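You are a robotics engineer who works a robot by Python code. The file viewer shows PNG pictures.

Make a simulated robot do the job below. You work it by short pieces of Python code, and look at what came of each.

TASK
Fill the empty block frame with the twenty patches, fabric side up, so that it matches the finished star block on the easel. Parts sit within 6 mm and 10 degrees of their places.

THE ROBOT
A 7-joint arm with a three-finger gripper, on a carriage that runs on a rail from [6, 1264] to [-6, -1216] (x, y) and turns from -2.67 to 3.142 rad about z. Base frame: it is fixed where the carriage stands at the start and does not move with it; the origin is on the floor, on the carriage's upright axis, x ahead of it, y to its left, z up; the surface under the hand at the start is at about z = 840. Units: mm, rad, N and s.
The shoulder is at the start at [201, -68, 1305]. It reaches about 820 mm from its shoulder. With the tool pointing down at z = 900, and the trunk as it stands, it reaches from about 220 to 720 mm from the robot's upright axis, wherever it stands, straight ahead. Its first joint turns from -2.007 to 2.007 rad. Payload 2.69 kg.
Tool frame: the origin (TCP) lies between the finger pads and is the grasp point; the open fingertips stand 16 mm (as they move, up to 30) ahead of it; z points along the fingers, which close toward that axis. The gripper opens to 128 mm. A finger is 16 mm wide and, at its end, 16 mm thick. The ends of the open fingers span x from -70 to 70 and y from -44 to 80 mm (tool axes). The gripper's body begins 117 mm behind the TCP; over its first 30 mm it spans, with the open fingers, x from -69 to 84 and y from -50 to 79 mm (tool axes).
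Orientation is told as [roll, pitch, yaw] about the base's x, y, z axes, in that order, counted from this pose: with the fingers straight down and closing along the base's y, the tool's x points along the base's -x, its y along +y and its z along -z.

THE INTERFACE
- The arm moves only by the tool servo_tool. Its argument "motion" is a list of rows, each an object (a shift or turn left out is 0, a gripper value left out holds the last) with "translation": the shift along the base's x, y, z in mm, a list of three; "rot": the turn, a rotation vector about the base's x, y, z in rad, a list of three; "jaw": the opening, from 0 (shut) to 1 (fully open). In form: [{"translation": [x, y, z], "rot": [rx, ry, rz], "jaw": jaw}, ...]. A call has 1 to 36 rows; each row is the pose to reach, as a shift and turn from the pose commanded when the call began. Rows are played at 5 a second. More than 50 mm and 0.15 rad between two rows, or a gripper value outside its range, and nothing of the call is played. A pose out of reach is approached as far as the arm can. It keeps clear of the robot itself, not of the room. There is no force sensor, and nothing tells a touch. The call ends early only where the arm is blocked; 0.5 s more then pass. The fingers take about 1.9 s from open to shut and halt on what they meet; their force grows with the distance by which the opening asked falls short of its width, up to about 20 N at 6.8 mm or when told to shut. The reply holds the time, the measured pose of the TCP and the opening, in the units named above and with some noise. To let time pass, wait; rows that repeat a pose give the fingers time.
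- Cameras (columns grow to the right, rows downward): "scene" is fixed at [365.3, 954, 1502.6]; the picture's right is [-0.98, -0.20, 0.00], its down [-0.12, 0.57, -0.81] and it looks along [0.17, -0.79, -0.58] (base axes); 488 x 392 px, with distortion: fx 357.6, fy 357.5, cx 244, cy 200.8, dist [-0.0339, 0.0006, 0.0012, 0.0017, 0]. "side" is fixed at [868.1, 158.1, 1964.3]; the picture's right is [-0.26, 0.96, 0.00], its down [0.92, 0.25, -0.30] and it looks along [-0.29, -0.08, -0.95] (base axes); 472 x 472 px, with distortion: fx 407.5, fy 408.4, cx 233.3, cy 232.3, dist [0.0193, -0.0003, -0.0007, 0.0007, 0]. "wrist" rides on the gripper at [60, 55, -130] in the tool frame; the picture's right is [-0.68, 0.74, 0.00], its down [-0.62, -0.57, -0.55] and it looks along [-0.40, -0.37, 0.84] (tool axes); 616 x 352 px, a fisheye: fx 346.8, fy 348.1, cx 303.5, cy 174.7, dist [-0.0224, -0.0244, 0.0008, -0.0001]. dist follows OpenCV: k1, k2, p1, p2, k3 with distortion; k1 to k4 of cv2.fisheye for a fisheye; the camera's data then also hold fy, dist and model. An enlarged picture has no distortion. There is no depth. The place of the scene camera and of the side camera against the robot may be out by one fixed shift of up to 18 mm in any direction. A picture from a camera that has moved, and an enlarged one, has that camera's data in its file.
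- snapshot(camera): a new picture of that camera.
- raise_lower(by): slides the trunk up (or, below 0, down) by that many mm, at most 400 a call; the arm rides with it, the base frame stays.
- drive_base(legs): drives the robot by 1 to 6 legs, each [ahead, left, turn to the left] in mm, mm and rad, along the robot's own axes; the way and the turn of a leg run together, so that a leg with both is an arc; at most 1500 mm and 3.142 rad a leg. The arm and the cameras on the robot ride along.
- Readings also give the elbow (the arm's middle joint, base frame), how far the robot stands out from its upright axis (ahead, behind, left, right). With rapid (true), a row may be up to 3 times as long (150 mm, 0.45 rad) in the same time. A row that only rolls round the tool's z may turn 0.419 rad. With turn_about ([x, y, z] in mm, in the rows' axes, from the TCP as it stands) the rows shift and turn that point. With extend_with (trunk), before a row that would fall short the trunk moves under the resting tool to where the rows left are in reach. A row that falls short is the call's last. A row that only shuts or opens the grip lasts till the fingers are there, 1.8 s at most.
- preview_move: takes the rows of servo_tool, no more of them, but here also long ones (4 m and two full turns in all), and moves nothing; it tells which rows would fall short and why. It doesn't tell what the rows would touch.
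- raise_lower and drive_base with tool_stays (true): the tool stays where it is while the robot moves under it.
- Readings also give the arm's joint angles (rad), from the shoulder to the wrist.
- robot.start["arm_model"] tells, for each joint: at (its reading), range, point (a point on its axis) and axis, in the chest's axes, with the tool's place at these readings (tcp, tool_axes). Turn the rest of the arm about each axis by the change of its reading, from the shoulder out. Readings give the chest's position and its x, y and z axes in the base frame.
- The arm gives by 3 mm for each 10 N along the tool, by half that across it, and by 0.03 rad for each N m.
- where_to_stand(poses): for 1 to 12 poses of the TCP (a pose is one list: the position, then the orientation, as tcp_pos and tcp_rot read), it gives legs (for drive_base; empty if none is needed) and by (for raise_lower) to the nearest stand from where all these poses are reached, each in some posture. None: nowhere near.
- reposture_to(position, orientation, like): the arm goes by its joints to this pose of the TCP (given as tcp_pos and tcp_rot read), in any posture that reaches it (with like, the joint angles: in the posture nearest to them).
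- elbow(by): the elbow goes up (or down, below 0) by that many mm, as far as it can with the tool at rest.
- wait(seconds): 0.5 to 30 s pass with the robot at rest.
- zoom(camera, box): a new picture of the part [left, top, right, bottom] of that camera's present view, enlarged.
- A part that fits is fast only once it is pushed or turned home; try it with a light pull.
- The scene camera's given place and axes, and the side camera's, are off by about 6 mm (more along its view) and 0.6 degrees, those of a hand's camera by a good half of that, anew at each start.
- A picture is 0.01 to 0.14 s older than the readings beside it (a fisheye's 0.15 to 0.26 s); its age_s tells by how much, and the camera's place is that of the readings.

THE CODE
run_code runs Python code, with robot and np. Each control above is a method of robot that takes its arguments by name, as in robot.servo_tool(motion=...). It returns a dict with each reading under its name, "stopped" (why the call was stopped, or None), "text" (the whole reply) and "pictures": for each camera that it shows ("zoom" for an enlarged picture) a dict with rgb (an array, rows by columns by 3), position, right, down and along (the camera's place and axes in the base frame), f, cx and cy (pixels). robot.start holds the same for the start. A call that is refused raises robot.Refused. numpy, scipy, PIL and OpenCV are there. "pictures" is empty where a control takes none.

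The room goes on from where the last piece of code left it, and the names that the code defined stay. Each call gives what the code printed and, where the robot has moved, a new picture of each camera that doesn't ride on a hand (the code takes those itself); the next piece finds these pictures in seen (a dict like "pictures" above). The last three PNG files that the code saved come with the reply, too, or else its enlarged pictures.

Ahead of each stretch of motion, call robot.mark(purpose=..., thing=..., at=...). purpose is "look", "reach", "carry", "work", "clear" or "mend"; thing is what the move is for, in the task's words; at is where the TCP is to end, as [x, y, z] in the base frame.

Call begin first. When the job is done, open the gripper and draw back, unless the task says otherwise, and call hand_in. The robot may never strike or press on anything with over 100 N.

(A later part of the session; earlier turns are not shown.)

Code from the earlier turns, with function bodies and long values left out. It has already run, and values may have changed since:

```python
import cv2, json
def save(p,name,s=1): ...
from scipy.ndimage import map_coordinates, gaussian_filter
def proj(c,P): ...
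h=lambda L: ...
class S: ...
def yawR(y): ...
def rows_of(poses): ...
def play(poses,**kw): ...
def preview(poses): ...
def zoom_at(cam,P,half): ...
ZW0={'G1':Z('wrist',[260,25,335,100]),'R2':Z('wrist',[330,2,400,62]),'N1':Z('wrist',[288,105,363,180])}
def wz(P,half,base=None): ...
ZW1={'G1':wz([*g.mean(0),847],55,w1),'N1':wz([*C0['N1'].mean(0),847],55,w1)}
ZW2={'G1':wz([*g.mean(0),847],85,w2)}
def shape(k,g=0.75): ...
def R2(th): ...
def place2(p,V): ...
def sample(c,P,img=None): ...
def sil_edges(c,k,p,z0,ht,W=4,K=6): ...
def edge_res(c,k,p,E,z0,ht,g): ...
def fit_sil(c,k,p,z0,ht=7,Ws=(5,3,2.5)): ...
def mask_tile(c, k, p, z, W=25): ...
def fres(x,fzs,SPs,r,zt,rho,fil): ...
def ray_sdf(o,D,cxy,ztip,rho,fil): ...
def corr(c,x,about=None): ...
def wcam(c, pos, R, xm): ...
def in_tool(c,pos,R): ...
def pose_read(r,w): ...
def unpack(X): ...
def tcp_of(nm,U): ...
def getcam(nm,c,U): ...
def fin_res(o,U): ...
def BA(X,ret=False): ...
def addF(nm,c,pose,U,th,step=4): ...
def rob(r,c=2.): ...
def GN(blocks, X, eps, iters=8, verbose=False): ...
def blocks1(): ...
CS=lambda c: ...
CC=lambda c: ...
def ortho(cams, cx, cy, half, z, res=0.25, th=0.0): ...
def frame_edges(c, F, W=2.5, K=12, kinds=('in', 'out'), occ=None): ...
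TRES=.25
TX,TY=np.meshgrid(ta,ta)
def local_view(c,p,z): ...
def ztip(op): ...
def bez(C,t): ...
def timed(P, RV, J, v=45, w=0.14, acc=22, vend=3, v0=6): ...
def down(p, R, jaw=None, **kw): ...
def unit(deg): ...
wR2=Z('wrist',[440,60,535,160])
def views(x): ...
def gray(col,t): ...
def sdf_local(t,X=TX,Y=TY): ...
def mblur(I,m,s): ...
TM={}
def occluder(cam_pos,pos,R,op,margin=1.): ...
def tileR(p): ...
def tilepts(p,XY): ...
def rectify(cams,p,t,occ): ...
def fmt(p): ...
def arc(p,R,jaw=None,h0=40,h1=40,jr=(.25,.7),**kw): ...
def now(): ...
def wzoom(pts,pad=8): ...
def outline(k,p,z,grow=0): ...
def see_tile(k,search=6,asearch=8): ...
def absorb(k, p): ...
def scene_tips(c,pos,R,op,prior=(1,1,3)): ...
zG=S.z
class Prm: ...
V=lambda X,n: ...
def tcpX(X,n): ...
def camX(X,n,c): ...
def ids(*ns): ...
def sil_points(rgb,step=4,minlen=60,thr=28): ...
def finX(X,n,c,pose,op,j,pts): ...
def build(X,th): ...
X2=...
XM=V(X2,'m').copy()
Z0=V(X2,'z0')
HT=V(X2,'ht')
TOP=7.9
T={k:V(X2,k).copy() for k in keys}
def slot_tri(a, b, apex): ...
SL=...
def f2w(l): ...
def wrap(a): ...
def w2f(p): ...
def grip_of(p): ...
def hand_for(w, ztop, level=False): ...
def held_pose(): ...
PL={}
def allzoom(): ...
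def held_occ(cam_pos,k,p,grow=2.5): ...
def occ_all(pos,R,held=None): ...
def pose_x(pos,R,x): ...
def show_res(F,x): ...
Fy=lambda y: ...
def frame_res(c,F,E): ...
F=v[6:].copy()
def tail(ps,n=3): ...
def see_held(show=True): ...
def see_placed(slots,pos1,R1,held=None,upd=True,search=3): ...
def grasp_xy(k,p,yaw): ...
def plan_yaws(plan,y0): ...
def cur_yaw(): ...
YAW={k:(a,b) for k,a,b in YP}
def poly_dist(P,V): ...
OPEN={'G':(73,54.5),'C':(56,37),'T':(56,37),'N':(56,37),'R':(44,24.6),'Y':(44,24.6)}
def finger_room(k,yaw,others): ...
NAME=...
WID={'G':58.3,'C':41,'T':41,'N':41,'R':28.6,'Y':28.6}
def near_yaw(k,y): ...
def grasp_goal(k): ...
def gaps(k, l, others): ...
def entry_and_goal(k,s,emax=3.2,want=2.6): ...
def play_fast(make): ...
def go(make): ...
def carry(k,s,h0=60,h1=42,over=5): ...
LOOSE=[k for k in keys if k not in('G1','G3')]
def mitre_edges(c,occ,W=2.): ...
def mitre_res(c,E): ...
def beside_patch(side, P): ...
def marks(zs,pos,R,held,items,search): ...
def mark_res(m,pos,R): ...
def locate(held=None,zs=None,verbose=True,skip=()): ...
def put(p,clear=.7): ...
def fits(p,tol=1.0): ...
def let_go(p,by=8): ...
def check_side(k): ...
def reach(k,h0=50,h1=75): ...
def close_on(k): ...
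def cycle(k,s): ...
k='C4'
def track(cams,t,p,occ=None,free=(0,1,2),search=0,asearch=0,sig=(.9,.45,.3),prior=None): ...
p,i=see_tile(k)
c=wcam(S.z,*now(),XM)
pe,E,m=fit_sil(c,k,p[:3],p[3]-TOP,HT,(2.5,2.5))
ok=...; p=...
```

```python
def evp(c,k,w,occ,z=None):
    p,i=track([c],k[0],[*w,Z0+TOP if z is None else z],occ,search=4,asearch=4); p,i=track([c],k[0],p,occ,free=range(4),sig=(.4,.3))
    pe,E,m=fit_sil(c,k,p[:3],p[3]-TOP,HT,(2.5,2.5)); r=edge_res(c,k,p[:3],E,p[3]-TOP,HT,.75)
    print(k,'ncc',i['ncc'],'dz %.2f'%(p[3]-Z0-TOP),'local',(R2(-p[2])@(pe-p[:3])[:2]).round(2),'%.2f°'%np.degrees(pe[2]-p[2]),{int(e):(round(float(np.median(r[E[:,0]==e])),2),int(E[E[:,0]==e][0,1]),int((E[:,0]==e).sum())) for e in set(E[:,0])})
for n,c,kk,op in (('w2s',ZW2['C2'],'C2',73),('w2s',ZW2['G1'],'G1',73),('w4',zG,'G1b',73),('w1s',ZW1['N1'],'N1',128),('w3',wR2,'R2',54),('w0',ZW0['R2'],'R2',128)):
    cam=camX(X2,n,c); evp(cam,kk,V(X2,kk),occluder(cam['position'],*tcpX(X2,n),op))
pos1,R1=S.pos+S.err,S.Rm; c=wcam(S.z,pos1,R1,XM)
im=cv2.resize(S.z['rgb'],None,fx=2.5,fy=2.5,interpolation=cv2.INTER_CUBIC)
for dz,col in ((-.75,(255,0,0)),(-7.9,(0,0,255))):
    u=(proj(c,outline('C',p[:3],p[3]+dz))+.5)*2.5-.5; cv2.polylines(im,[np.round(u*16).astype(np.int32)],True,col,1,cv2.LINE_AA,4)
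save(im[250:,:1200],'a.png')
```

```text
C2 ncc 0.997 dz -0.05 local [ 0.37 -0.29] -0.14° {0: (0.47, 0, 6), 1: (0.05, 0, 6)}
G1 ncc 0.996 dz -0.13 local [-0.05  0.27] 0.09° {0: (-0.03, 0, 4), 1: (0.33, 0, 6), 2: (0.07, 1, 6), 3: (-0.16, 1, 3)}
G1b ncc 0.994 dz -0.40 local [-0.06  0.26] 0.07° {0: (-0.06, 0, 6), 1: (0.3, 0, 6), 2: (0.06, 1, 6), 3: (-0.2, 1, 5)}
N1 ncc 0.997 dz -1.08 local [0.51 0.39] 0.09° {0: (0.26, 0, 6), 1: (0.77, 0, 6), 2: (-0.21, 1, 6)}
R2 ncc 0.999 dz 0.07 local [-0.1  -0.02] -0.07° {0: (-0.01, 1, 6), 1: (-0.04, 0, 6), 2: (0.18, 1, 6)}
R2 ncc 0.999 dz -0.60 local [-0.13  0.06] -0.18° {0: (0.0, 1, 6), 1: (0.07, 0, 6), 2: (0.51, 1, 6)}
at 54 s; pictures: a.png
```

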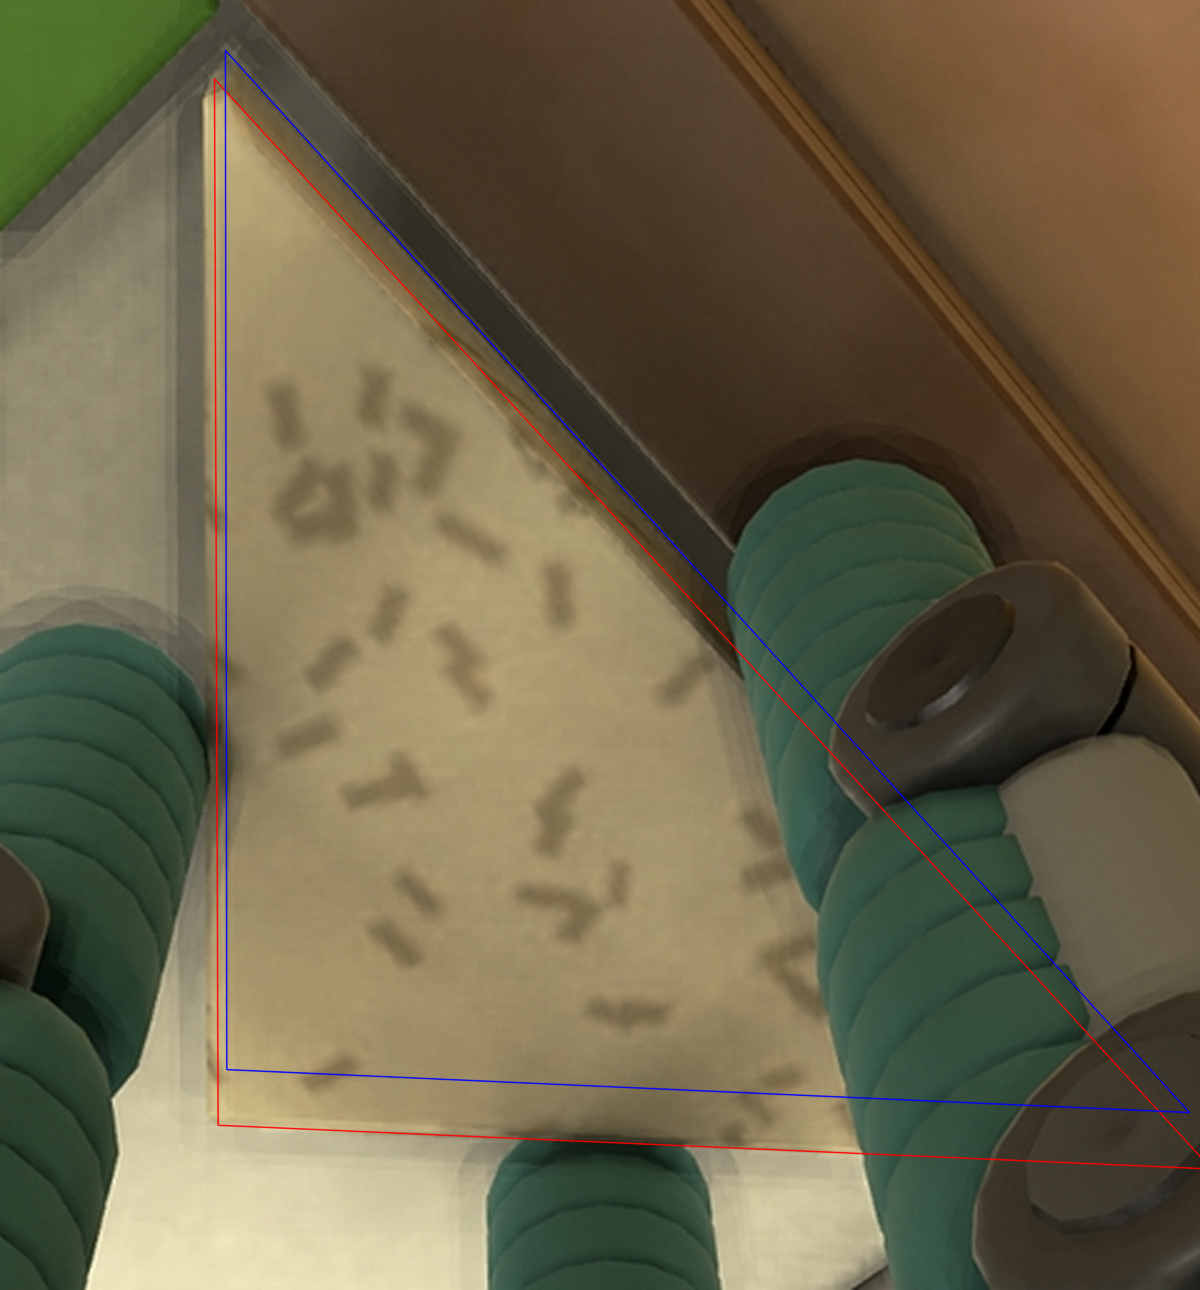

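```python
def shift_template(t,d):
    d=np.array(d,float); P=np.stack([TX,TY],2)@R2(d[2]).T+d[:2]
    TM[t]=map_coordinates(TM[t],[(P[...,1]+52)/TRES,(P[...,0]+52)/TRES],order=3,mode='nearest').astype(np.float32)
    for D in (T,PL):
        for k_ in D:
            if k_[0]==t: w=D[k_]; D[k_]=np.r_[w[:2]+R2(w[2])@d[:2],w[2]+d[2]]
shift_template('C',[.3,-.45,np.radians(-.12)]); shift_template('G',[-.05,.26,np.radians(.07)]); shift_template('R',[-.1,0,np.radians(-.1)]); shift_template('N',[.3,.25,0])
CAL=set('CG')
def calib_type(k,p):
    c=wcam(S.z,*now(),XM); pe,E,m=fit_sil(c,k,p[:3],p[3]-TOP,HT,(2.5,2.5)); d=np.r_[R2(-p[2])@(pe-p[:3])[:2],pe[2]-p[2]]
    cnt=[int((E[:,0]==e).sum()) for e in range(len(shape(k)[0]))]; print('   outline vs print',d[:2].round(2),np.degrees(d[2]).round(2),cnt,round(m,2))
    if k[0] not in CAL and min(cnt)>=3 and m<.15 and abs(d[:2]).max()<.9:
        shift_template(k[0],d); CAL.add(k[0]); p=p.copy(); p[:3]=pe; print('   template corrected')
    return p
p=see_held()
p=put(p)
if fits(p): print(let_go(p))
save(S.z,'a.png',1.2)
```

```text
locate [ 0.018  0.002 -0.026 -0.     0.     0.002] sd [0.09 0.09 0.16] 11:0.04(14) 12:-0.04(27) 21:-0.01(6) 22:0.00(18) 31:-0.00(9) 32:0.03(8) mitre [ 0.1 -0.   0.  -0.1 -0.1 -0.2]
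   marks R3[-0.06 -0.16] G_TL[0.14 0.18] G_BL[-0.27  0.14]
held C4 off slot -0.76 1.60 -0.08° top over wall 12.19 tilt [ 0.  -0.1] ncc 0.964 1460 tips over wall [5.44 5.57 5.4 ] err [ 0.   -3.33  2.83]
goal [0.3 0. ] {'wall0': 0.6, 'G_TR': 3.0, 'G_TL': 2.6} entry [-1.7 -0.2] {'wall0': 2.6, 'G_TR': 2.8, 'G_TL': 2.7}
t 55.9 cmd [605.9 172.4 891.6] read-cmd [-0.5 -2.4  0.9] [0.004 0.001 0.   ] open 41.6 q [-0.26  0.9   1.09  1.04 -0.32  1.19  0.58] stopped None
locate [-0.813 -0.601 -0.472 -0.     0.     0.003] sd [0.09 0.09 0.15] 11:0.04(14) 12:-0.05(27) 21:0.04(5) 22:0.00(18) 31:-0.01(9) 32:0.03(8) mitre [ 0.1 -0.   0.  -0.1 -0.1 -0.1]
   marks R3[-0.07 -0.14] G_TL[0.17 0.18] G_BL[-0.27  0.14]
held C4 off slot -0.54 -0.57 -0.03° top over wall 6.96 tilt [ 0.1 -0.1] ncc 0.964 1460 tips over wall [0.34 0.49 0.3 ] err [-0.81 -3.93  2.36]
from goal 1.01 {'wall0': 1.4, 'G_TR': 2.4, 'G_TL': 3.1} DOES NOT FIT
at 56 s; pictures: scene, side, a.png
```

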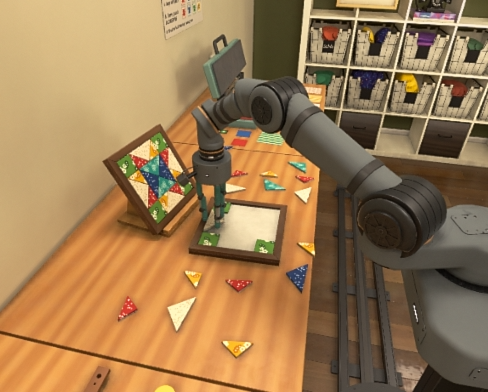

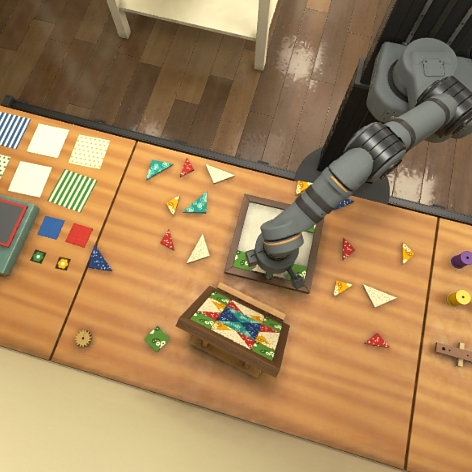

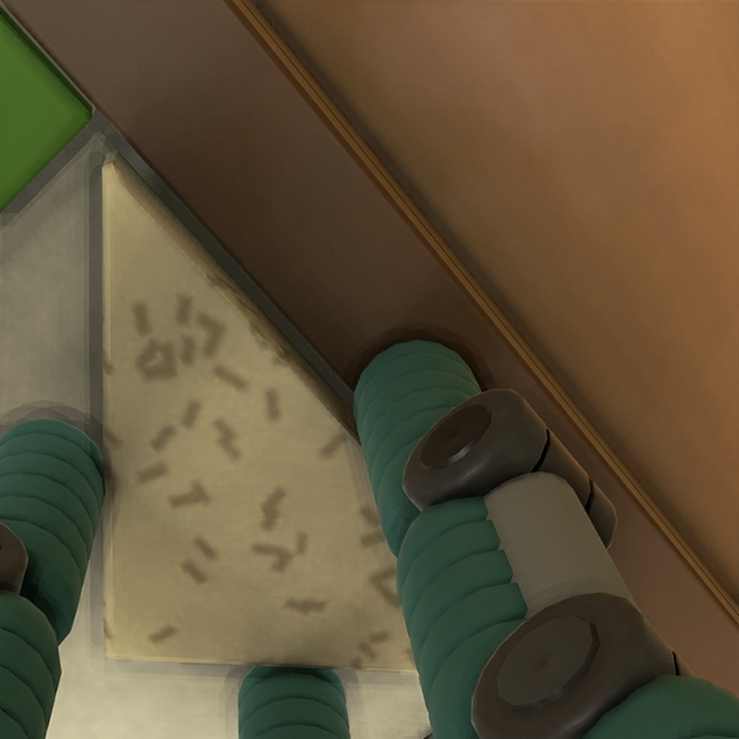

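```python
def let_go(p,by=8,shift=None):
    j=(S.last['opening']+by)/128; ps=[(S.pos,S.R,j)]
    if shift is not None:
        hp,hR=hand_for(f2w(shift),p[3]); ps=[(hp,hR,S.jaw),(hp,hR,S.jaw),(hp,hR,j)]; p=np.r_[f2w(shift),p[3:]]
    else: robot.mark(purpose='clear',thing=NAME[S.k[0]],at=[float(v) for v in S.pos+S.err+[0,0,40]])
    play(ps); PL[S.slot]=p[:3].copy()
    if S.k in LOOSE: LOOSE.remove(S.k)
    pos1,R1=locate(np.r_[p[:3],F[6]+TOP,0,0],skip=[S.slot],verbose=False); S.err=pos1-S.pos
    nb=[o for o,v in gaps(S.k,w2f(p),[o for o in PL if o!=S.slot]).items() if v<2.5 and o in PL]
    o=see_placed(nb+[S.slot],pos1,R1)
    if S.slot not in o: return False
    print('   gaps',{o_:round(float(v),1) for o_,v in gaps(S.k,w2f(PL[S.slot]),[o_ for o_ in PL if o_!=S.slot]).items() if v<4})
    p6=o[S.slot][2]; return abs(p6[3]-F[6]-TOP)<1 and abs(np.degrees(p6[4:])).max()<2.5
print(let_go(p,shift=SL['C_top']+[.6,0,0])); save(S.z,'a.png',1.2)
```

```text
t 56.8 cmd [607.  173.  891.6] read-cmd [-0.4 -2.9 -0.1] [ 0.005  0.001 -0.   ] open 49.4 q [-0.26  0.89  1.09  1.04 -0.32  1.19  0.58] stopped None
   C_top off slot 0.62 0.13 0.18° ncc 0.977 1606 | free: dz 0.35 tilt [ 0.2 -0.1] 0.977
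   gaps {'wall0': 0.1, 'G_TR': 3.1, 'G_TL': 2.4}
True
at 57 s; pictures: scene, side, a.png
```

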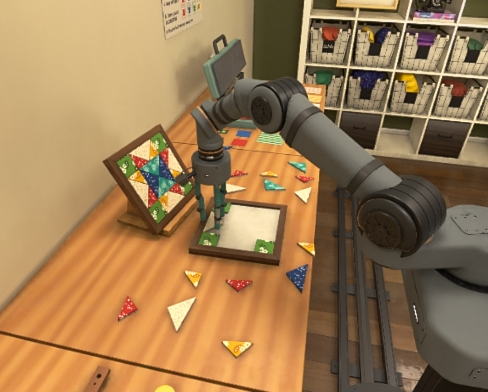

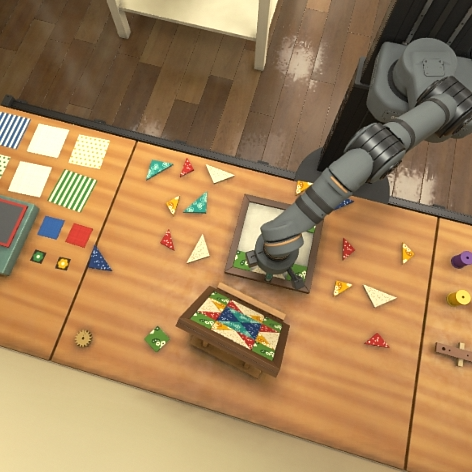

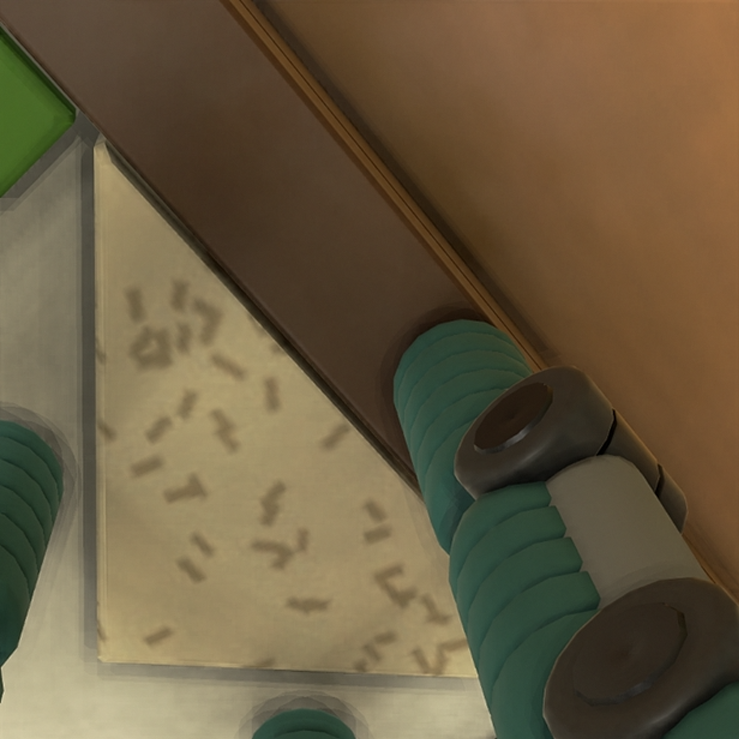

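```python
def entry_and_goal(k,s,emax=3.4,want=2.6,quiet=False):
    others=[o for o in PL if o!=s]; c=place2(SL[s],shape(s)[2]).mean(0); outw=np.sign(c)*(abs(c)>.8*abs(c).max())*{'G':.45,'C':.55,'R':.5,'Y':.5}.get(k[0],.4)
    if k[0]=='C':
        pass
    gs=np.arange(-1.4,1.41,.1); best=(1e9,)
    near=[o for o,v in gaps(k,SL[s],others).items() if v<8 and not o.startswith('wall')]
    for a in gs:
        for b in gs:
            g=gaps(k,SL[s]+[a,b,0],near); cost=((np.array([a,b])-outw)**2).sum()+sum(8*max(0,(.3 if o.startswith('wall') else 1.1)-v)**2 for o,v in g.items())
            if cost<best[0]: best=(cost,a,b)
    goal=SL[s]+[best[1],best[2],0]; best=(1e9,); gs=np.arange(-emax,emax+.01,.2)
    for a in gs:
        for b in gs:
            if np.hypot(a,b)>emax: continue
            g=gaps(k,goal+[a,b,0],near); cost=.02*(a*a+b*b)+sum(max(0,want-v)**2 for v in g.values())
            if cost<best[0]: best=(cost,a,b)
    ent=goal+[best[1],best[2],0]; sh=lambda l:{o:round(float(v),1) for o,v in gaps(k,l,near).items() if v<4}
    if S.said!=s: print('goal',(goal-SL[s])[:2].round(2),sh(goal),'entry',(ent-SL[s])[:2].round(2),sh(ent))
    S.said=s; return ent,goal
S.said=None
def reach(k,h0=50,h1=75):
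    check_side(k); g,y=grasp_goal(k); turn=y-S.yaw
    robot.mark(purpose='reach',thing=NAME[k[0]],at=[float(v) for v in g])
    ps=tail(arc(g-S.err,yawR(y),OPEN[k[0]][0]/128,h0=h0,h1=h1,turn=turn,acc=17,vend=2))
    pv=preview(ps[:36])
    if 'every row is in reach' not in pv: print(pv); return False
    play(ps); return at_patch(k)
def at_patch(k):
    p,i=see_tile(k); S.p=p
    if not(i['ncc']>.9 and np.linalg.norm(p[:2]-T[k][:2])<3.6 and abs(p[3]-Z0-TOP)<2.2): print('NOT AS EXPECTED'); return False
    p=calib_type(k,p); d=np.r_[p[:2]-T[k][:2],p[3]-Z0-TOP]; S.fix=None
    if abs(d[2])>.8 or np.linalg.norm(d[:2])>2.2:
        absorb(k,p); g,y=grasp_goal(k); tgt=g-S.err; S.fix=(S.pos+(tgt-S.pos)*.75,yawR(y))
    else: absorb(k,p)
    return True
def finish(p):
    l=w2f(p); g=gaps(S.k,l,[o for o in PL if o!=S.slot]); d=np.linalg.norm((l-S.goal)[:2])
    print('from goal %.2f'%d,{o:round(float(v),1) for o,v in g.items() if v<4})
    if not(p[3]-F[5]<7.6 and d<1.8 and abs(np.degrees(wrap(l[2]-S.goal[2])))<1 and abs(np.degrees(p[4:])).max()<2.5): print('DOES NOT FIT'); return False
    return let_go(p,shift=None if d<.75 else l+(S.goal-l)*[.85,.85,0]+[0,0,wrap(S.goal[2]-l[2])])
def cycle(k,s):
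    print('=====',k,s)
    if not reach(k) or not close_on(k): return False
    return deliver(k,s)
def deliver(k,s):
    p=carry(k,s); S.yaw=YAW[k][1]
    if p is None: return False
    S.p=p; d=w2f(p)-SL[s]
    if np.linalg.norm(d[:2])>7 or abs(np.degrees(p[4:])).max()>2.5: print('HELD BADLY'); return False
    p=put(p); S.p=p
    return finish(p)
print(cycle('C3','C_left')); save(S.z,'a.png',1.2)
```

```text
===== C3 C_left
t 59.7 cmd [605.  476.9 872.2] read-cmd [-1.3 -1.7  1.5] [-0.     0.003  0.001] open 55.7 q [-0.84  0.97  0.97  1.41 -0.23  0.88  0.28] stopped None
C3 seen (583.77 475.72 -7.42° z849.02 tilt 0.0 0.0) ncc 0.99 area 1849 d [0.2 0.1] -0.1 dz -1.02
   outline vs print [0.07 0.19] 0.05 [6, 6, 6] 0.04
t 61.2 cmd [605.1 476.9 871.4] read-cmd [-1.5 -1.8  1.8] [-0.002  0.001  0.001] open 41.4 q [-0.84  0.97  0.97  1.41 -0.23  0.88  0.29] stopped None
C3 seen (583.23 475.41 -6.97° z850.58 tilt 0.0 0.0) ncc 0.982 area 1695 d [-0.4 -0.3] 0.4 dz 0.54
grip [-18.49 -11.01 -24.01] tips under top 5.99 OK
goal [0.  0.5] {'wall1': 0.4, 'G_TL': 2.1, 'G_BL': 2.4} entry [-0.2 -1.7] {'wall1': 2.6, 'G_TL': 2.3, 'G_BL': 2.2}
t 64.5 cmd [525.5 248.3 897.3] read-cmd [-1.2 -2.4  1.9] [0.001 0.    0.005] open 41.4 q [-0.72  1.39  0.91  1.44 -0.24  0.92  1.16] stopped None
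locate [-0.809 -0.205  0.457 -0.003  0.     0.002] sd [0.08 0.09 0.09] 02:0.01(7) 21:-0.01(2) 22:0.02(6) 31:-0.02(25) 32:0.00(32) mitre []
   marks Y2[ 0.26 -0.23] R3[ 0.02 -0.25] Y4[-0.07 -0.31] G_TR[-0.   -0.15] G_TL[0.16 0.06] G_BL[-0.25 -0.01] C_top[0.   0.02]
held C3 off slot -1.11 -1.98 0.38° top over wall 13.34 tilt [-0.1 -0. ] ncc 0.972 1657 tips over wall [7.38 7.31 7.41] err [-1.33 -4.21  3.62]
t 66.4 cmd [526.4 250.8 890.8] read-cmd [ 0.3 -4.2  1.6] [-0.002 -0.001  0.004] open 41.4 q [-0.72  1.39  0.93  1.44 -0.24  0.91  1.18] stopped None
locate [ 0.551 -0.368 -0.915  0.001  0.003  0.001] sd [0.08 0.09 0.08] 02:-0.00(7) 21:-0.02(2) 22:0.02(6) 31:-0.02(25) 32:0.01(33) mitre []
   marks Y2[ 0.26 -0.29] R3[-0.   -0.27] Y4[-0.11 -0.33] G_TR[ 0.03 -0.08] G_TL[0.19 0.1 ] G_BL[-0.23  0.  ] C_top[0.   0.06]
held C3 off slot 0.57 0.14 -0.13° top over wall 5.91 tilt [-0.1  0. ] ncc 0.973 1657 tips over wall [-0.1  -0.12 -0.03] err [-0.78 -4.58  2.7 ]
from goal 0.67 {'wall1': 0.6, 'G_TL': 1.5, 'G_BL': 3.0}
t 67.0 cmd [526.4 250.8 890.8] read-cmd [ 0.2 -4.2  1.6] [-0.002 -0.001  0.004] open 49.6 q [-0.72  1.39  0.93  1.44 -0.24  0.91  1.18] stopped None
   G_TL off slot -0.24 -0.11 0.33° ncc 0.997 1829 | free: dz 0.07 tilt [-0.6 -0.1] 0.998
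   C_left off slot 1.02 -0.15 -0.83° ncc 0.975 1836 | free: dz 0.07 tilt [0.2 0.1] 0.975
   gaps {'wall1': 0.3, 'G_TL': 1.2, 'G_BL': 3.4}
True
at 67 s; pictures: scene, side, a.png
```

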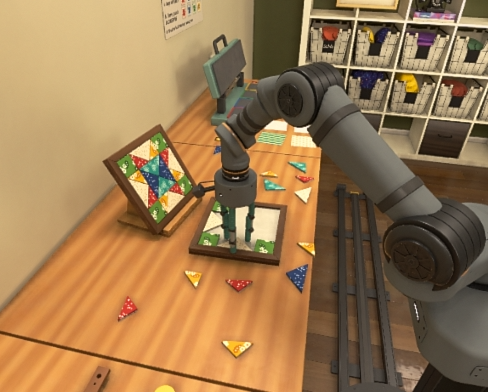

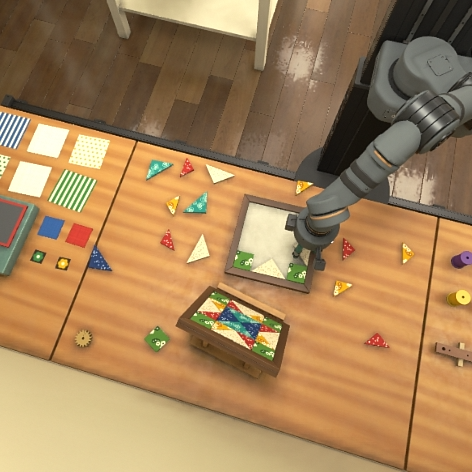

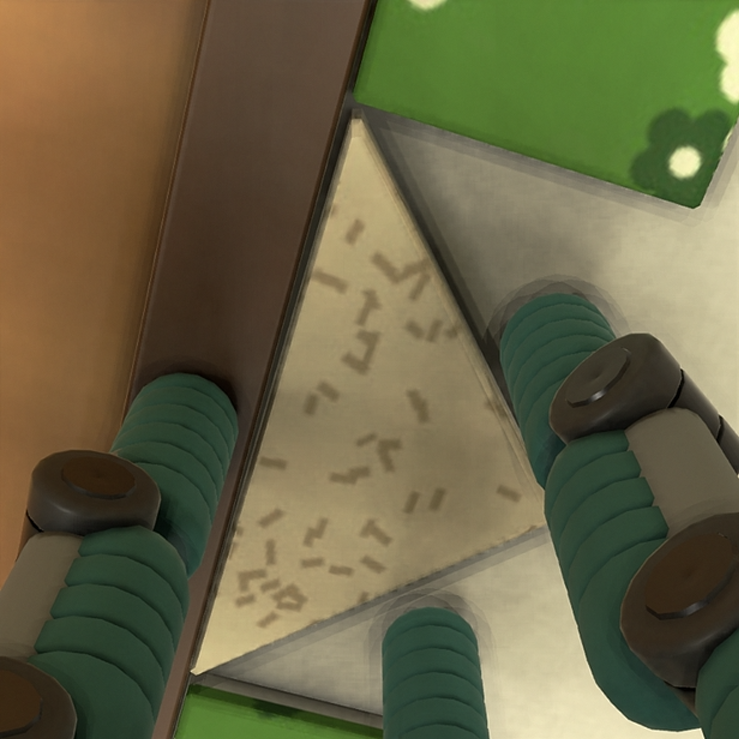

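```python
def put(p,clear=.9):
    k,s=S.k,S.slot; ent,goal=entry_and_goal(k,s); S.goal=goal; zt=p[3]-(S.tips.min()-max(F[5],F[6]+TOP)-clear)
    he,hR=hand_for(f2w(ent),zt); hg,_=hand_for(f2w(goal),zt); dz=S.pos[2]-he[2]; z=np.array([0,0,1.])
    ps=[(he+z*dz*.62,hR,S.jaw),(he+z*dz*.22,hR,S.jaw),(he,hR,S.jaw)]
    if np.linalg.norm(hg-he)>.3: ps+=[(he+(hg-he)*f,hR,S.jaw) for f in (.35,.8,1)]
    play(tail(ps)); return see_held()
k='Y4'
ok=reach(k); save(S.z,'a.png',1.1)
if ok:
    ok=close_on(k); save(S.z,'b.png',1.1)
if ok:
    print(deliver(k,'Y_top')); save(S.z,'c.png',1.1)
```

```text
t 70.3 cmd [601.3 374.3 871.3] read-cmd [ 0.7 -1.6 -0.1] [0.001 0.006 0.002] open 44.3 q [-0.69  1.02  0.99  1.41 -0.23  0.87  0.24] stopped None
Y4 seen (609.86 379.23 -134.85° z850.61 tilt 0.0 0.0) ncc 0.992 area 760 d [-1.2 -1. ] -0.0 dz 0.58
   outline vs print [0.   0.33] -0.24 [6, 6, 4] 0.07
   template corrected
t 71.2 cmd [601.3 374.3 871.3] read-cmd [ 0.8 -1.5 -0.2] [0.001 0.006 0.002] open 29.2 q [-0.69  1.02  0.99  1.41 -0.23  0.87  0.24] stopped None
Y4 seen (612.03 381.46 -135.08° z849.90 tilt 0.0 0.0) ncc 0.99 area 610 d [0.7 1.5] 0.0 dz -0.14
grip [ -0.55  15.02 -23.51] tips under top 6.17 OK
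goal [0.5 0. ] {'wall0': 1.4, 'G_TR': 1.9, 'C_top': 1.6} entry [-1.5  0.6] {'wall0': 3.4, 'G_TR': 2.5, 'C_top': 2.6}
t 73.7 cmd [590.6 137.5 897.9] read-cmd [-0.  -2.   1.8] [-0.001  0.001  0.003] open 29.2 q [-0.15  0.83  1.06  1.1  -0.32  1.15 -0.23] stopped None
locate [-1.536 -0.592  0.462 -0.001  0.002  0.001] sd [0.09 0.11 0.14] 02:0.01(8) 21:-0.00(25) 22:-0.03(29) 31:-0.03(18) 32:0.09(14) mitre [-0.1 -0.2 -0.2 -0.1 -0.1 -0.2]
   marks C2[0.17 0.26] G_BL[-0.23  0.  ] C_top[ 0.03 -0.02] C_left[0.05 0.02]
held Y4 off slot -3.03 -0.17 0.16° top over wall 13.05 tilt [-0.4 -0.3] ncc 0.989 597 tips over wall [7.12 7.24 7.22] err [-1.12 -4.3   2.6 ]
t 75.6 cmd [594.1 137.8 891.7] read-cmd [ 1.4 -2.7  1.2] [0.001 0.002 0.006] open 29.2 q [-0.14  0.81  1.08  1.08 -0.32  1.15 -0.22] stopped None
locate [ 1.386  0.21  -0.093 -0.002  0.001  0.   ] sd [0.07 0.11 0.13] 02:-0.03(6) 21:-0.01(26) 22:-0.02(29) 31:-0.02(18) 32:0.07(14) mitre [-0.1 -0.2 -0.2 -0.1 -0.2 -0.2]
   marks C2[0.2  0.32] G_TR[-0.85 -0.04] G_BL[-0.22  0.01] C_top[ 0.21 -0.01] C_left[0.06 0.02]
held Y4 off slot 1.88 0.25 0.10° top over wall 6.96 tilt [-0.3 -0.2] ncc 0.989 596 tips over wall [0.88 1.01 0.97] err [ 0.27 -4.09  2.51]
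from goal 1.40 {'wall0': -0.0, 'G_TR': 2.2, 'C_top': 0.5}
t 76.5 cmd [592.9 137.6 891.7] read-cmd [-0.9 -1.2  1.5] [-0.002  0.002  0.006] open 37.4 q [-0.14  0.82  1.08  1.09 -0.32  1.15 -0.22] stopped None
   G_TR off slot 0.58 -0.64 0.23° ncc 0.997 453 | free: dz -0.61 tilt [-0.5 -0. ] 0.997
   C_top off slot 0.79 0.07 0.07° ncc 0.978 1345 | free: dz 0.14 tilt [ 0.6 -0.4] 0.978
   Y_top off slot 0.59 0.91 -0.36° ncc 0.989 681 | free: dz -0.32 tilt [-0.4 -0.1] 0.989
   gaps {'wall0': 1.5, 'G_TR': 2.8, 'C_top': 0.8}
True
at 77 s; pictures: scene, side, a.png, b.png, c.png
```

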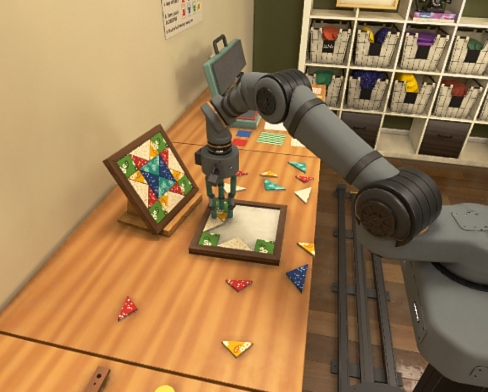

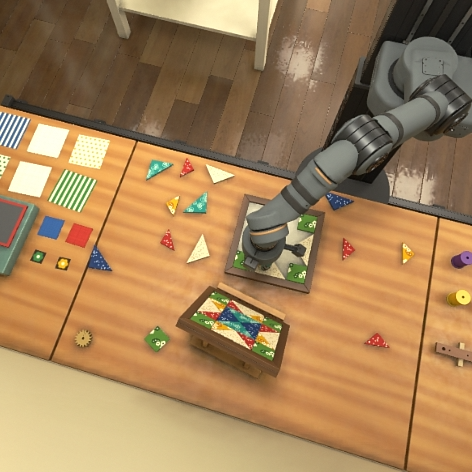

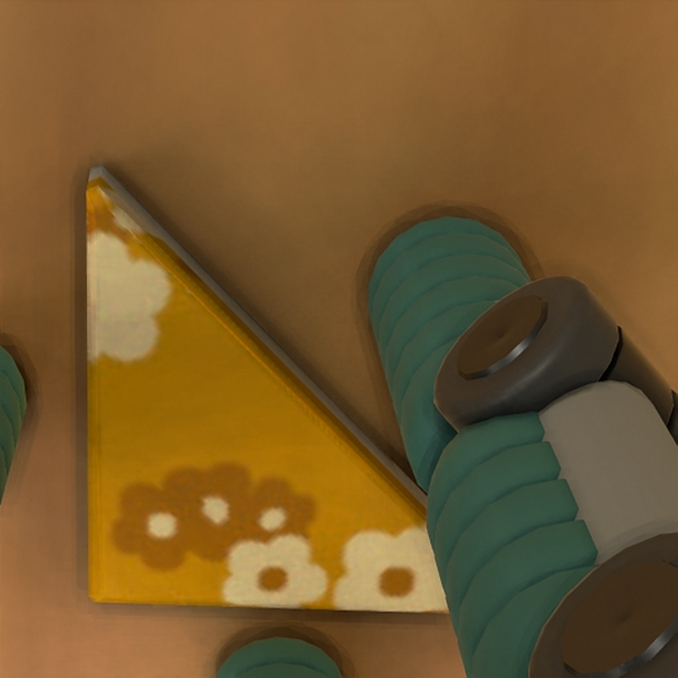

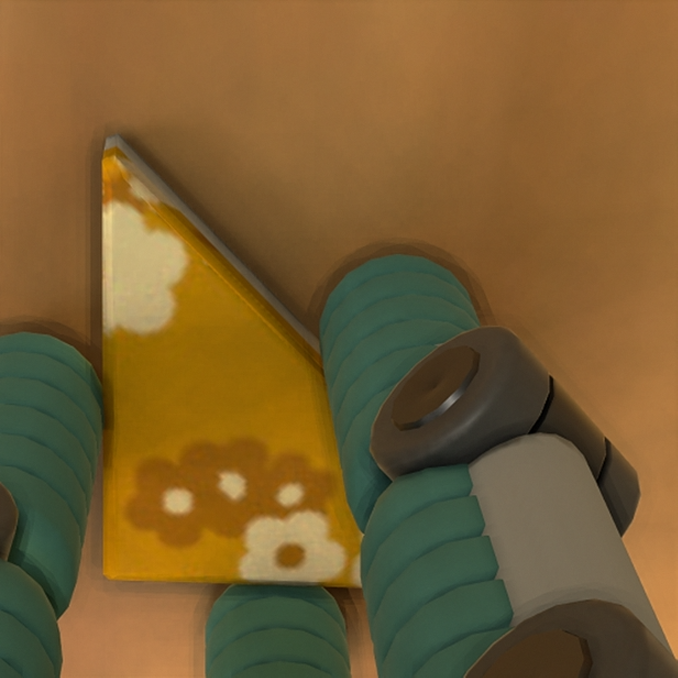

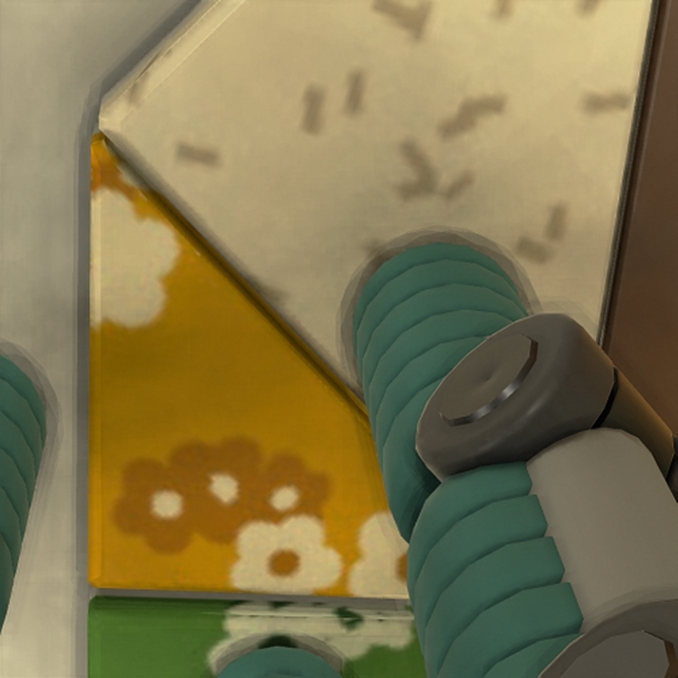

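```python
ok=cycle('R3','R_top'); print(ok); save(S.z,'a.png')
if ok:
    ok=cycle('R4','R_left'); print(ok); save(S.z,'b.png')
```

```text
===== R3 R_top
t 79.2 cmd [490.6 374.6 871.5] read-cmd [-0.6 -0.6  1.7] [0.003 0.005 0.001] open 44.1 q [-0.98  1.44  0.85  1.78 -0.16  0.6   0.27] stopped None
R3 seen (493.51 357.15 99.53° z849.28 tilt 0.0 0.0) ncc 0.998 area 715 d [0.4 0.8] 0.0 dz -0.75
   outline vs print [0.15 0.07] 0.02 [3, 5, 5] 0.09
   template corrected
t 80.3 cmd [490.6 374.6 871.5] read-cmd [-0.8 -0.5  1.8] [0.003 0.005 0.001] open 29.0 q [-0.98  1.44  0.85  1.78 -0.16  0.6   0.27] stopped None
R3 seen (492.08 355.67 98.65° z849.99 tilt 0.0 0.0) ncc 0.997 area 515 d [-0.9 -0.9] -0.9 dz -0.04
grip [ 12.7   -7.86 -24.75] tips under top 4.92 OK
goal [0.5 0. ] {'wall0': 1.4, 'G_TL': 1.3, 'C_top': 1.6, 'Y_top': 2.0} entry [-1.9 -1.2] {'wall0': 3.8, 'G_TL': 2.4, 'C_top': 2.5, 'Y_top': 2.8}
t 82.8 cmd [589.2 207.9 898. ] read-cmd [-0.2 -2.3 -0.2] [0.001 0.004 0.002] open 29.0 q [-0.34  0.94  1.    1.27 -0.27  1.03 -0.65] stopped None
locate [-0.048  0.039 -1.56   0.003 -0.002  0.001] sd [0.07 0.07 0.07] 02:-0.00(16) 12:-0.12(1) 21:0.03(22) 22:-0.02(23) 31:-0.05(28) 32:0.02(26) mitre [ 0.1  0.   0.  -0.2 -0.2 -0.2  0.1  0.   0.1]
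   marks G_TL[0.05 0.14] G_BL[-0.27  0.09] C_top[ 0.02 -0.12] C_left[0.02 0.08]
held R3 off slot -1.95 -0.84 0.05° top over wall 11.79 tilt [ 0.6 -0.4] ncc 0.996 490 tips over wall [6.5  6.43 6.33] err [-0.36 -4.09  1.69]
t 84.6 cmd [591.7 208.8 892.6] read-cmd [-0.7 -3.1  1.4] [0.003 0.003 0.003] open 29.0 q [-0.33  0.93  1.01  1.26 -0.27  1.02 -0.64] stopped None
locate [-0.363  0.054  1.248  0.001 -0.001  0.001] sd [0.06 0.07 0.07] 02:0.00(16) 12:-0.12(1) 21:0.01(22) 22:-0.01(23) 31:-0.05(28) 32:0.05(25) mitre [ 0.1  0.1  0.1 -0.2 -0.2 -0.2  0.1  0.1  0.1]
   marks G_TL[-0.    0.13] G_BL[-0.27  0.  ] C_top[-0.03  0.03] C_left[-0.    0.03]
held R3 off slot 0.17 0.01 -0.00° top over wall 7.59 tilt [ 0.4 -0.5] ncc 0.996 490 tips over wall [2.39 2.34 2.22] err [-0.72 -4.04  2.94]
from goal 0.33 {'wall0': 1.7, 'G_TL': 1.2, 'C_top': 1.9, 'Y_top': 2.2}
t 85.8 cmd [591.7 208.8 892.6] read-cmd [-1.3 -2.5  1. ] [0.003 0.003 0.003] open 37.7 q [-0.33  0.93  1.01  1.26 -0.27  1.02 -0.64] stopped None
   G_TL off slot -0.21 0.01 0.29° ncc 0.995 1292 | free: dz 0.23 tilt [-0.2  0.4] 0.995
   C_top off slot 0.78 0.09 0.14° ncc 0.966 1012 | free: dz 0.42 tilt [0.  0.2] 0.967
   Y_top off slot 0.52 0.74 0.08° ncc 0.999 112 | free: dz 2.14 tilt [ 1.3 -0.2] 0.999
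   R_top off slot 1.58 0.50 0.66° ncc 0.996 639 | free: dz 0.69 tilt [ 0.4 -0.1] 0.996
   gaps {'wall0': 0.6, 'G_TL': 0.9, 'C_top': 0.9, 'Y_top': 2.7}
True
===== R4 R_left
t 89.1 cmd [715.3 493.3 871. ] read-cmd [ 0.2 -1.4  0.7] [0.008 0.002 0.006] open 43.6 q [-0.49  0.49  1.33  0.65 -0.38  1.37  1.04] stopped None
R4 seen (730.84 491.52 -172.74° z849.57 tilt 0.0 0.0) ncc 0.997 area 733 d [0.7 0.1] 0.0 dz -0.46
   outline vs print [ 0.09 -0.2 ] -0.2 [6, 5, 4] 0.03
t 90.2 cmd [715.3 493.3 871. ] read-cmd [ 0.2 -1.3  0.7] [0.008 0.002 0.006] open 29.2 q [-0.49  0.49  1.33  0.65 -0.38  1.37  1.04] stopped None
R4 seen (729.47 491.55 -172.65° z850.16 tilt 0.0 0.0) ncc 0.995 area 606 d [-0.7  0.1] 0.1 dz 0.12
grip [ -0.22  15.08 -24.29] tips under top 5.39 OK
goal [0.  0.5] {'wall1': 1.4, 'G_BL': 1.4, 'C_left': 1.3} entry [ 1.2 -2.5] {'G_BL': 2.6, 'C_left': 2.5}
t 93.1 cmd [491.9 232.2 897.3] read-cmd [-1.  -1.5 -0.4] [0.005 0.001 0.007] open 29.2 q [-0.76  1.51  0.93  1.5  -0.22  0.84 -0.22] stopped None
locate [-0.169  1.567 -1.16  -0.001 -0.001 -0.003] sd [0.09 0.07 0.07] 02:-0.00(31) 22:-0.04(18) 31:0.00(4) 32:0.06(3) mitre [0.2 0.1 0.1]
   marks Y2[ 0.03 -0.01] N2[-0.08 -0.17] G_TL[-0.05  0.03] G_BL[-0.19  0.13] C_top[-0.12  0.05] C_left[0.02 0.06] R_top[-0.14  0.04]
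held R4 off slot 1.21 -0.87 -0.23° top over wall 12.03 tilt [ 0.4 -0.4] ncc 0.994 594 tips over wall [6.42 6.36 6.28] err [-0.96 -2.35  2.29]
t 95.0 cmd [490.7 233.5 892. ] read-cmd [ 0.2 -0.8  1.4] [0.005 0.001 0.001] open 29.2 q [-0.76  1.51  0.94  1.5  -0.21  0.83 -0.22] stopped None
locate [ 0.472 -0.968  0.531  0.    -0.001  0.001] sd [0.08 0.07 0.07] 02:-0.01(31) 22:-0.04(18) 31:0.01(5) 32:0.09(3) mitre [0.2 0.1 0.1]
   marks Y2[0.   0.02] N2[-0.07 -0.14] G_TL[-0.04 -0.  ] G_BL[-0.2  0.1] C_top[-0.09  0.04] C_left[0.05 0.08] R_top[-0.12  0.05]
held R4 off slot 0.45 -0.52 -0.08° top over wall 7.16 tilt [ 0.4 -0.4] ncc 0.995 595 tips over wall [1.67 1.61 1.47] err [-0.49 -3.32  2.82]
from goal 1.11 {'wall1': 2.4, 'G_BL': 1.8, 'C_left': 1.7}
t 95.9 cmd [490.3 234.4 892. ] read-cmd [-0.9 -2.2  1.7] [ 0.004 -0.001 -0.001] open 37.3 q [-0.76  1.51  0.94  1.5  -0.21  0.82 -0.21] stopped None
   G_BL off slot -0.23 0.18 -0.54° ncc 0.995 1176 | free: dz -0.02 tilt [-0.4 -0.5] 0.995
   C_left off slot 1.10 -0.09 -0.87° ncc 0.973 815 | free: dz 0.22 tilt [-0.  -0.1] 0.971
   R_left off slot 0.28 -0.10 -0.18° ncc 0.996 684 | free: dz 0.13 tilt [0.  0.1] 0.996
   gaps {'wall1': 1.9, 'G_BL': 1.9, 'C_left': 1.7}
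True
at 96 s; pictures: scene, side, a.png, b.png
```

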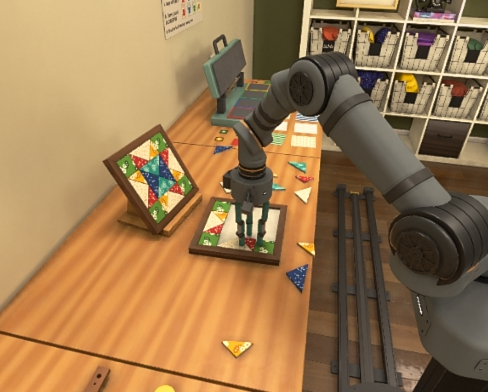

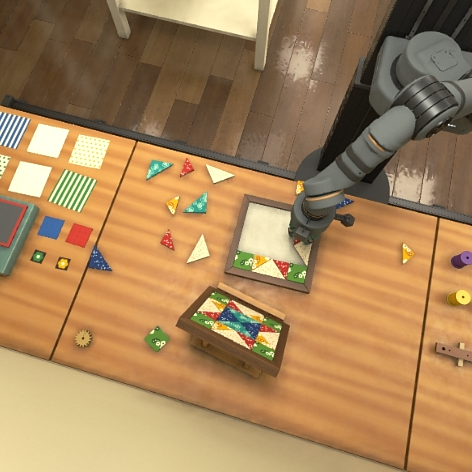

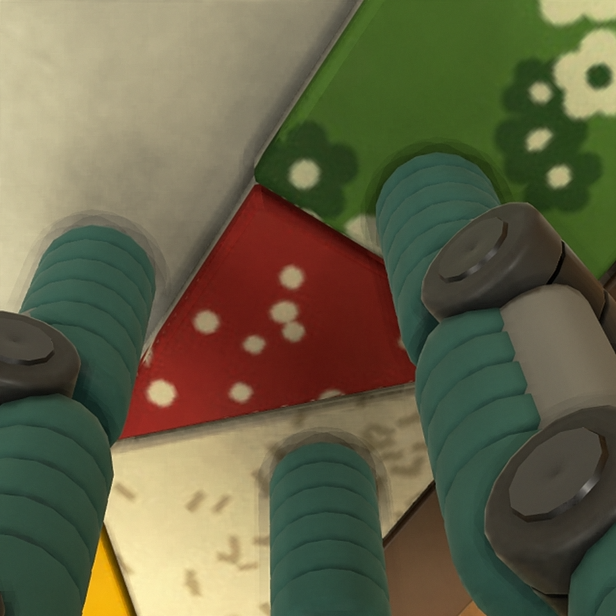

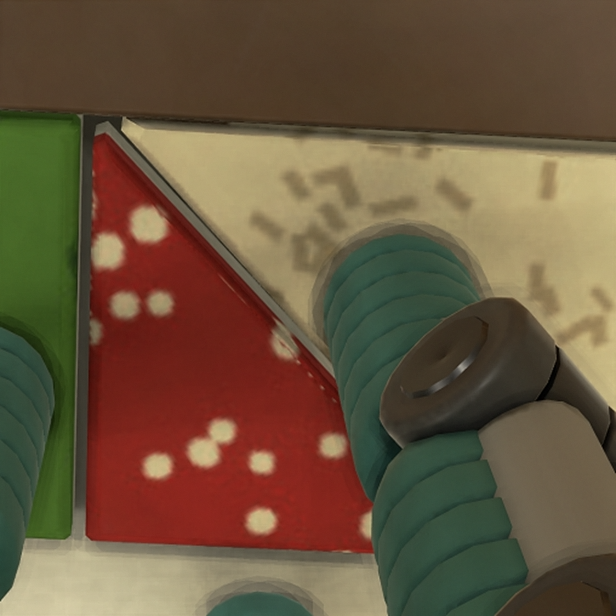

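```python
ok=cycle('Y2','Y_left'); print(ok); save(S.z,'a.png')
if ok:
    ok=cycle('Y3','Y_bottom'); print(ok); save(S.z,'b.png')
```

```text
===== Y2 Y_left
t 98.2 cmd [334.4 205.4 871.2] read-cmd [-0.8 -3.   1.9] [0.004 0.006 0.004] open 43.5 q [-0.87  1.96  0.87  1.82 -0.14  0.53 -0.52] stopped None
Y2 seen (343.10 214.06 -130.23° z849.96 tilt 0.0 0.0) ncc 0.989 area 750 d [-0.9  0.5] 0.0 dz -0.07
   outline vs print [-0.03  0.04] -0.07 [6, 6, 4] 0.05
t 99.3 cmd [334.4 205.4 871.2] read-cmd [-0.8 -3.   2. ] [0.004 0.006 0.004] open 29.0 q [-0.87  1.96  0.87  1.82 -0.14  0.53 -0.52] stopped None
Y2 seen (344.48 213.28 -130.22° z850.05 tilt 0.0 0.0) ncc 0.987 area 608 d [ 0.5 -0.2] 0.0 dz 0.01
grip [ -0.37  15.04 -24.01] tips under top 5.66 OK
goal [ 0.2 -0.8] {'wall1': 2.7, 'G_TL': 1.0, 'C_left': 0.9, 'R_top': 2.6, 'R_left': 3.0} entry [-1.  -3.8] {'G_TL': 2.2, 'C_left': 2.2, 'R_top': 3.8}
t 102.8 cmd [559.6 233.2 897.7] read-cmd [-0.3 -0.6  1.7] [-0.004 -0.     0.   ] open 29.0 q [-0.54  1.16  0.96  1.38 -0.25  0.94 -1.69] stopped None
locate [-0.789  1.725  0.374  0.001 -0.     0.002] sd [0.11 0.08 0.14] 02:0.08(17) 12:-0.03(9) 31:-0.01(16) 32:0.00(29) mitre [-0.1 -0.2 -0.2 -0.1 -0.2 -0.1]
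   marks C2[-0.17  0.21] G_TR[-0.07  0.08] C_top[-0.07  0.05] C_left[0.01 0.09] Y_top[-0.07  0.04] R_left[0.03 0.11]
held Y2 off slot -1.54 -2.01 0.03° top over wall 13.02 tilt [ 0.6 -0.3] ncc 0.99 595 tips over wall [7.55 7.69 7.6 ] err [-0.04 -2.19  3.2 ]
t 104.7 cmd [561.3 234.4 891.1] read-cmd [-1.  -2.4 -0.4] [-0.004 -0.     0.001] open 29.0 q [-0.54  1.16  0.98  1.37 -0.25  0.92 -1.68] stopped None
locate [-0.975 -0.983 -0.257  0.001 -0.     0.002] sd [0.1  0.07 0.12] 02:0.07(16) 12:-0.03(13) 31:-0.01(16) 32:-0.02(29) mitre [-0.2 -0.2 -0.2 -0.1 -0.2 -0.2]
   marks C2[-0.2   0.26] G_TR[-0.09  0.1 ] G_TL[0.04 0.01] C_top[-0.04  0.04] C_left[-0.05  0.13] Y_top[-0.09  0.03] R_left[-0.01  0.12]
held Y2 off slot -0.82 -1.75 0.00° top over wall 6.19 tilt [ 0.7 -0.4] ncc 0.991 595 tips over wall [0.73 0.85 0.76] err [-1.02 -3.17  2.94]
from goal 1.39 {'wall1': 3.7, 'G_TL': 2.0, 'C_left': 0.8, 'R_top': 3.6, 'R_left': 3.0}
t 105.6 cmd [562.2 235.3 891.1] read-cmd [-1.2 -2.9  0.6] [-0.004 -0.     0.001] open 36.6 q [-0.53  1.16  0.98  1.37 -0.25  0.92 -1.68] stopped None
   G_TL off slot -0.15 0.03 0.24° ncc 0.993 401 | free: dz 1.89 tilt [0.6 0.7] 0.993
   C_left off slot 1.11 0.01 -0.87° ncc 0.978 1345 | free: dz 0.13 tilt [0.1 0.4] 0.977
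   Y_left off slot 0.61 -1.89 0.66° ncc 0.991 675 | free: dz 0.15 tilt [ 0.3 -0.2] 0.991
   gaps {'wall1': 3.5, 'G_TL': 0.6, 'C_left': 1.6, 'R_top': 1.9}
True
===== Y3 Y_bottom
t 108.5 cmd [459.6 537.5 871.2] read-cmd [-1.6 -1.9  1. ] [0.    0.    0.004] open 44.4 q [-1.23  1.31  0.78  1.99 -0.11  0.44 -1.39] stopped None
Y3 seen (461.26 518.98 98.19° z850.91 tilt 0.0 0.0) ncc 0.992 area 798 d [-0.   0.2] 0.0 dz 0.87
   outline vs print [0.01 0.21] 0.36 [6, 6, 6] 0.07
t 109.7 cmd [459.5 537.7 871.8] read-cmd [-0.2 -2.5  0.1] [-0.001  0.001 -0.001] open 29.1 q [-1.23  1.31  0.77  1.99 -0.11  0.44 -1.38] stopped None
Y3 seen (461.17 518.61 97.19° z849.15 tilt 0.0 0.0) ncc 0.99 area 687 d [-0.1 -0.1] -1.0 dz -0.89
grip [-13.18  -7.42 -24.62] tips under top 5.06 OK
goal [-0.5  0. ] {'wall2': 1.4, 'G_BL': 1.5, 'R_left': 2.2} entry [ 0.7 -1.2] {'wall2': 2.6, 'G_BL': 2.7, 'R_left': 2.7}
t 112.6 cmd [462.8 204.6 899.1] read-cmd [-0.5 -2.   2.8] [-0.005  0.002  0.005] open 29.1 q [-0.57  1.41  0.82  1.68 -0.2   0.74 -1.33] stopped None
locate [ 0.392  0.088  1.625  0.002 -0.002  0.002] sd [0.04 0.07 0.07] 02:0.07(2) 12:-0.03(37) 20:0.03(28) 31:-0.01(14) 32:0.02(19) mitre [-0.3 -0.3 -0.2 -0.2 -0.2  0.2  0.2  0.2]
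   marks C1[0.14 0.16] N2[-0.19 -0.22] G_TR[-0.1   0.12] G_BL[-0.03  0.09] C_left[-0.08 -0.07]
held Y3 off slot 1.69 -1.51 0.56° top over wall 13.52 tilt [-0.2 -0.8] ncc 0.989 657 tips over wall [9.41 9.51 9.48] err [ 0.04 -3.99  3.58]
t 114.5 cmd [460.7 205.9 890.7] read-cmd [-0.4 -0.9  1.2] [-0.003  0.001  0.007] open 29.1 q [-0.58  1.42  0.82  1.69 -0.2   0.74 -1.32] stopped None
locate [ 0.188  1.074 -0.952  0.002 -0.     0.001] sd [0.04 0.07 0.07] 02:0.08(2) 12:-0.02(37) 20:0.02(27) 31:-0.01(14) 32:0.03(18) mitre [-0.3 -0.3 -0.3 -0.2 -0.2  0.2  0.2  0.2]
   marks C1[0.13 0.29] N2[-0.32 -0.34] G_TR[-0.    0.11] G_BL[-0.15  0.3 ] C_left[-0.01 -0.08]
held Y3 off slot -0.36 1.15 0.03° top over wall 4.34 tilt [-0.2 -0.7] ncc 0.989 656 tips over wall [0.05 0.11 0.07] err [ 0.23 -2.92  2.63]
from goal 1.16 {'wall2': 1.5, 'G_BL': 0.3, 'R_left': 2.1}
t 115.5 cmd [460.6 204.9 890.7] read-cmd [ 0.3 -2.9  1. ] [-0.001  0.001 -0.   ] open 37.0 q [-0.58  1.42  0.82  1.69 -0.2   0.74 -1.32] stopped None
   G_BL off slot -0.36 0.49 -0.42° ncc 0.994 1249 | free: dz 0.69 tilt [-0.1  0.4] 0.995
   R_left not seen 0 0
   Y_bottom off slot -0.15 -0.94 1.07° ncc 0.989 790 | free: dz 0.57 tilt [-0.2  0.1] 0.99
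   gaps {'wall2': 1.3, 'G_BL': 2.3, 'R_left': 2.3}
True
at 115 s; pictures: scene, side, a.png, b.png
```

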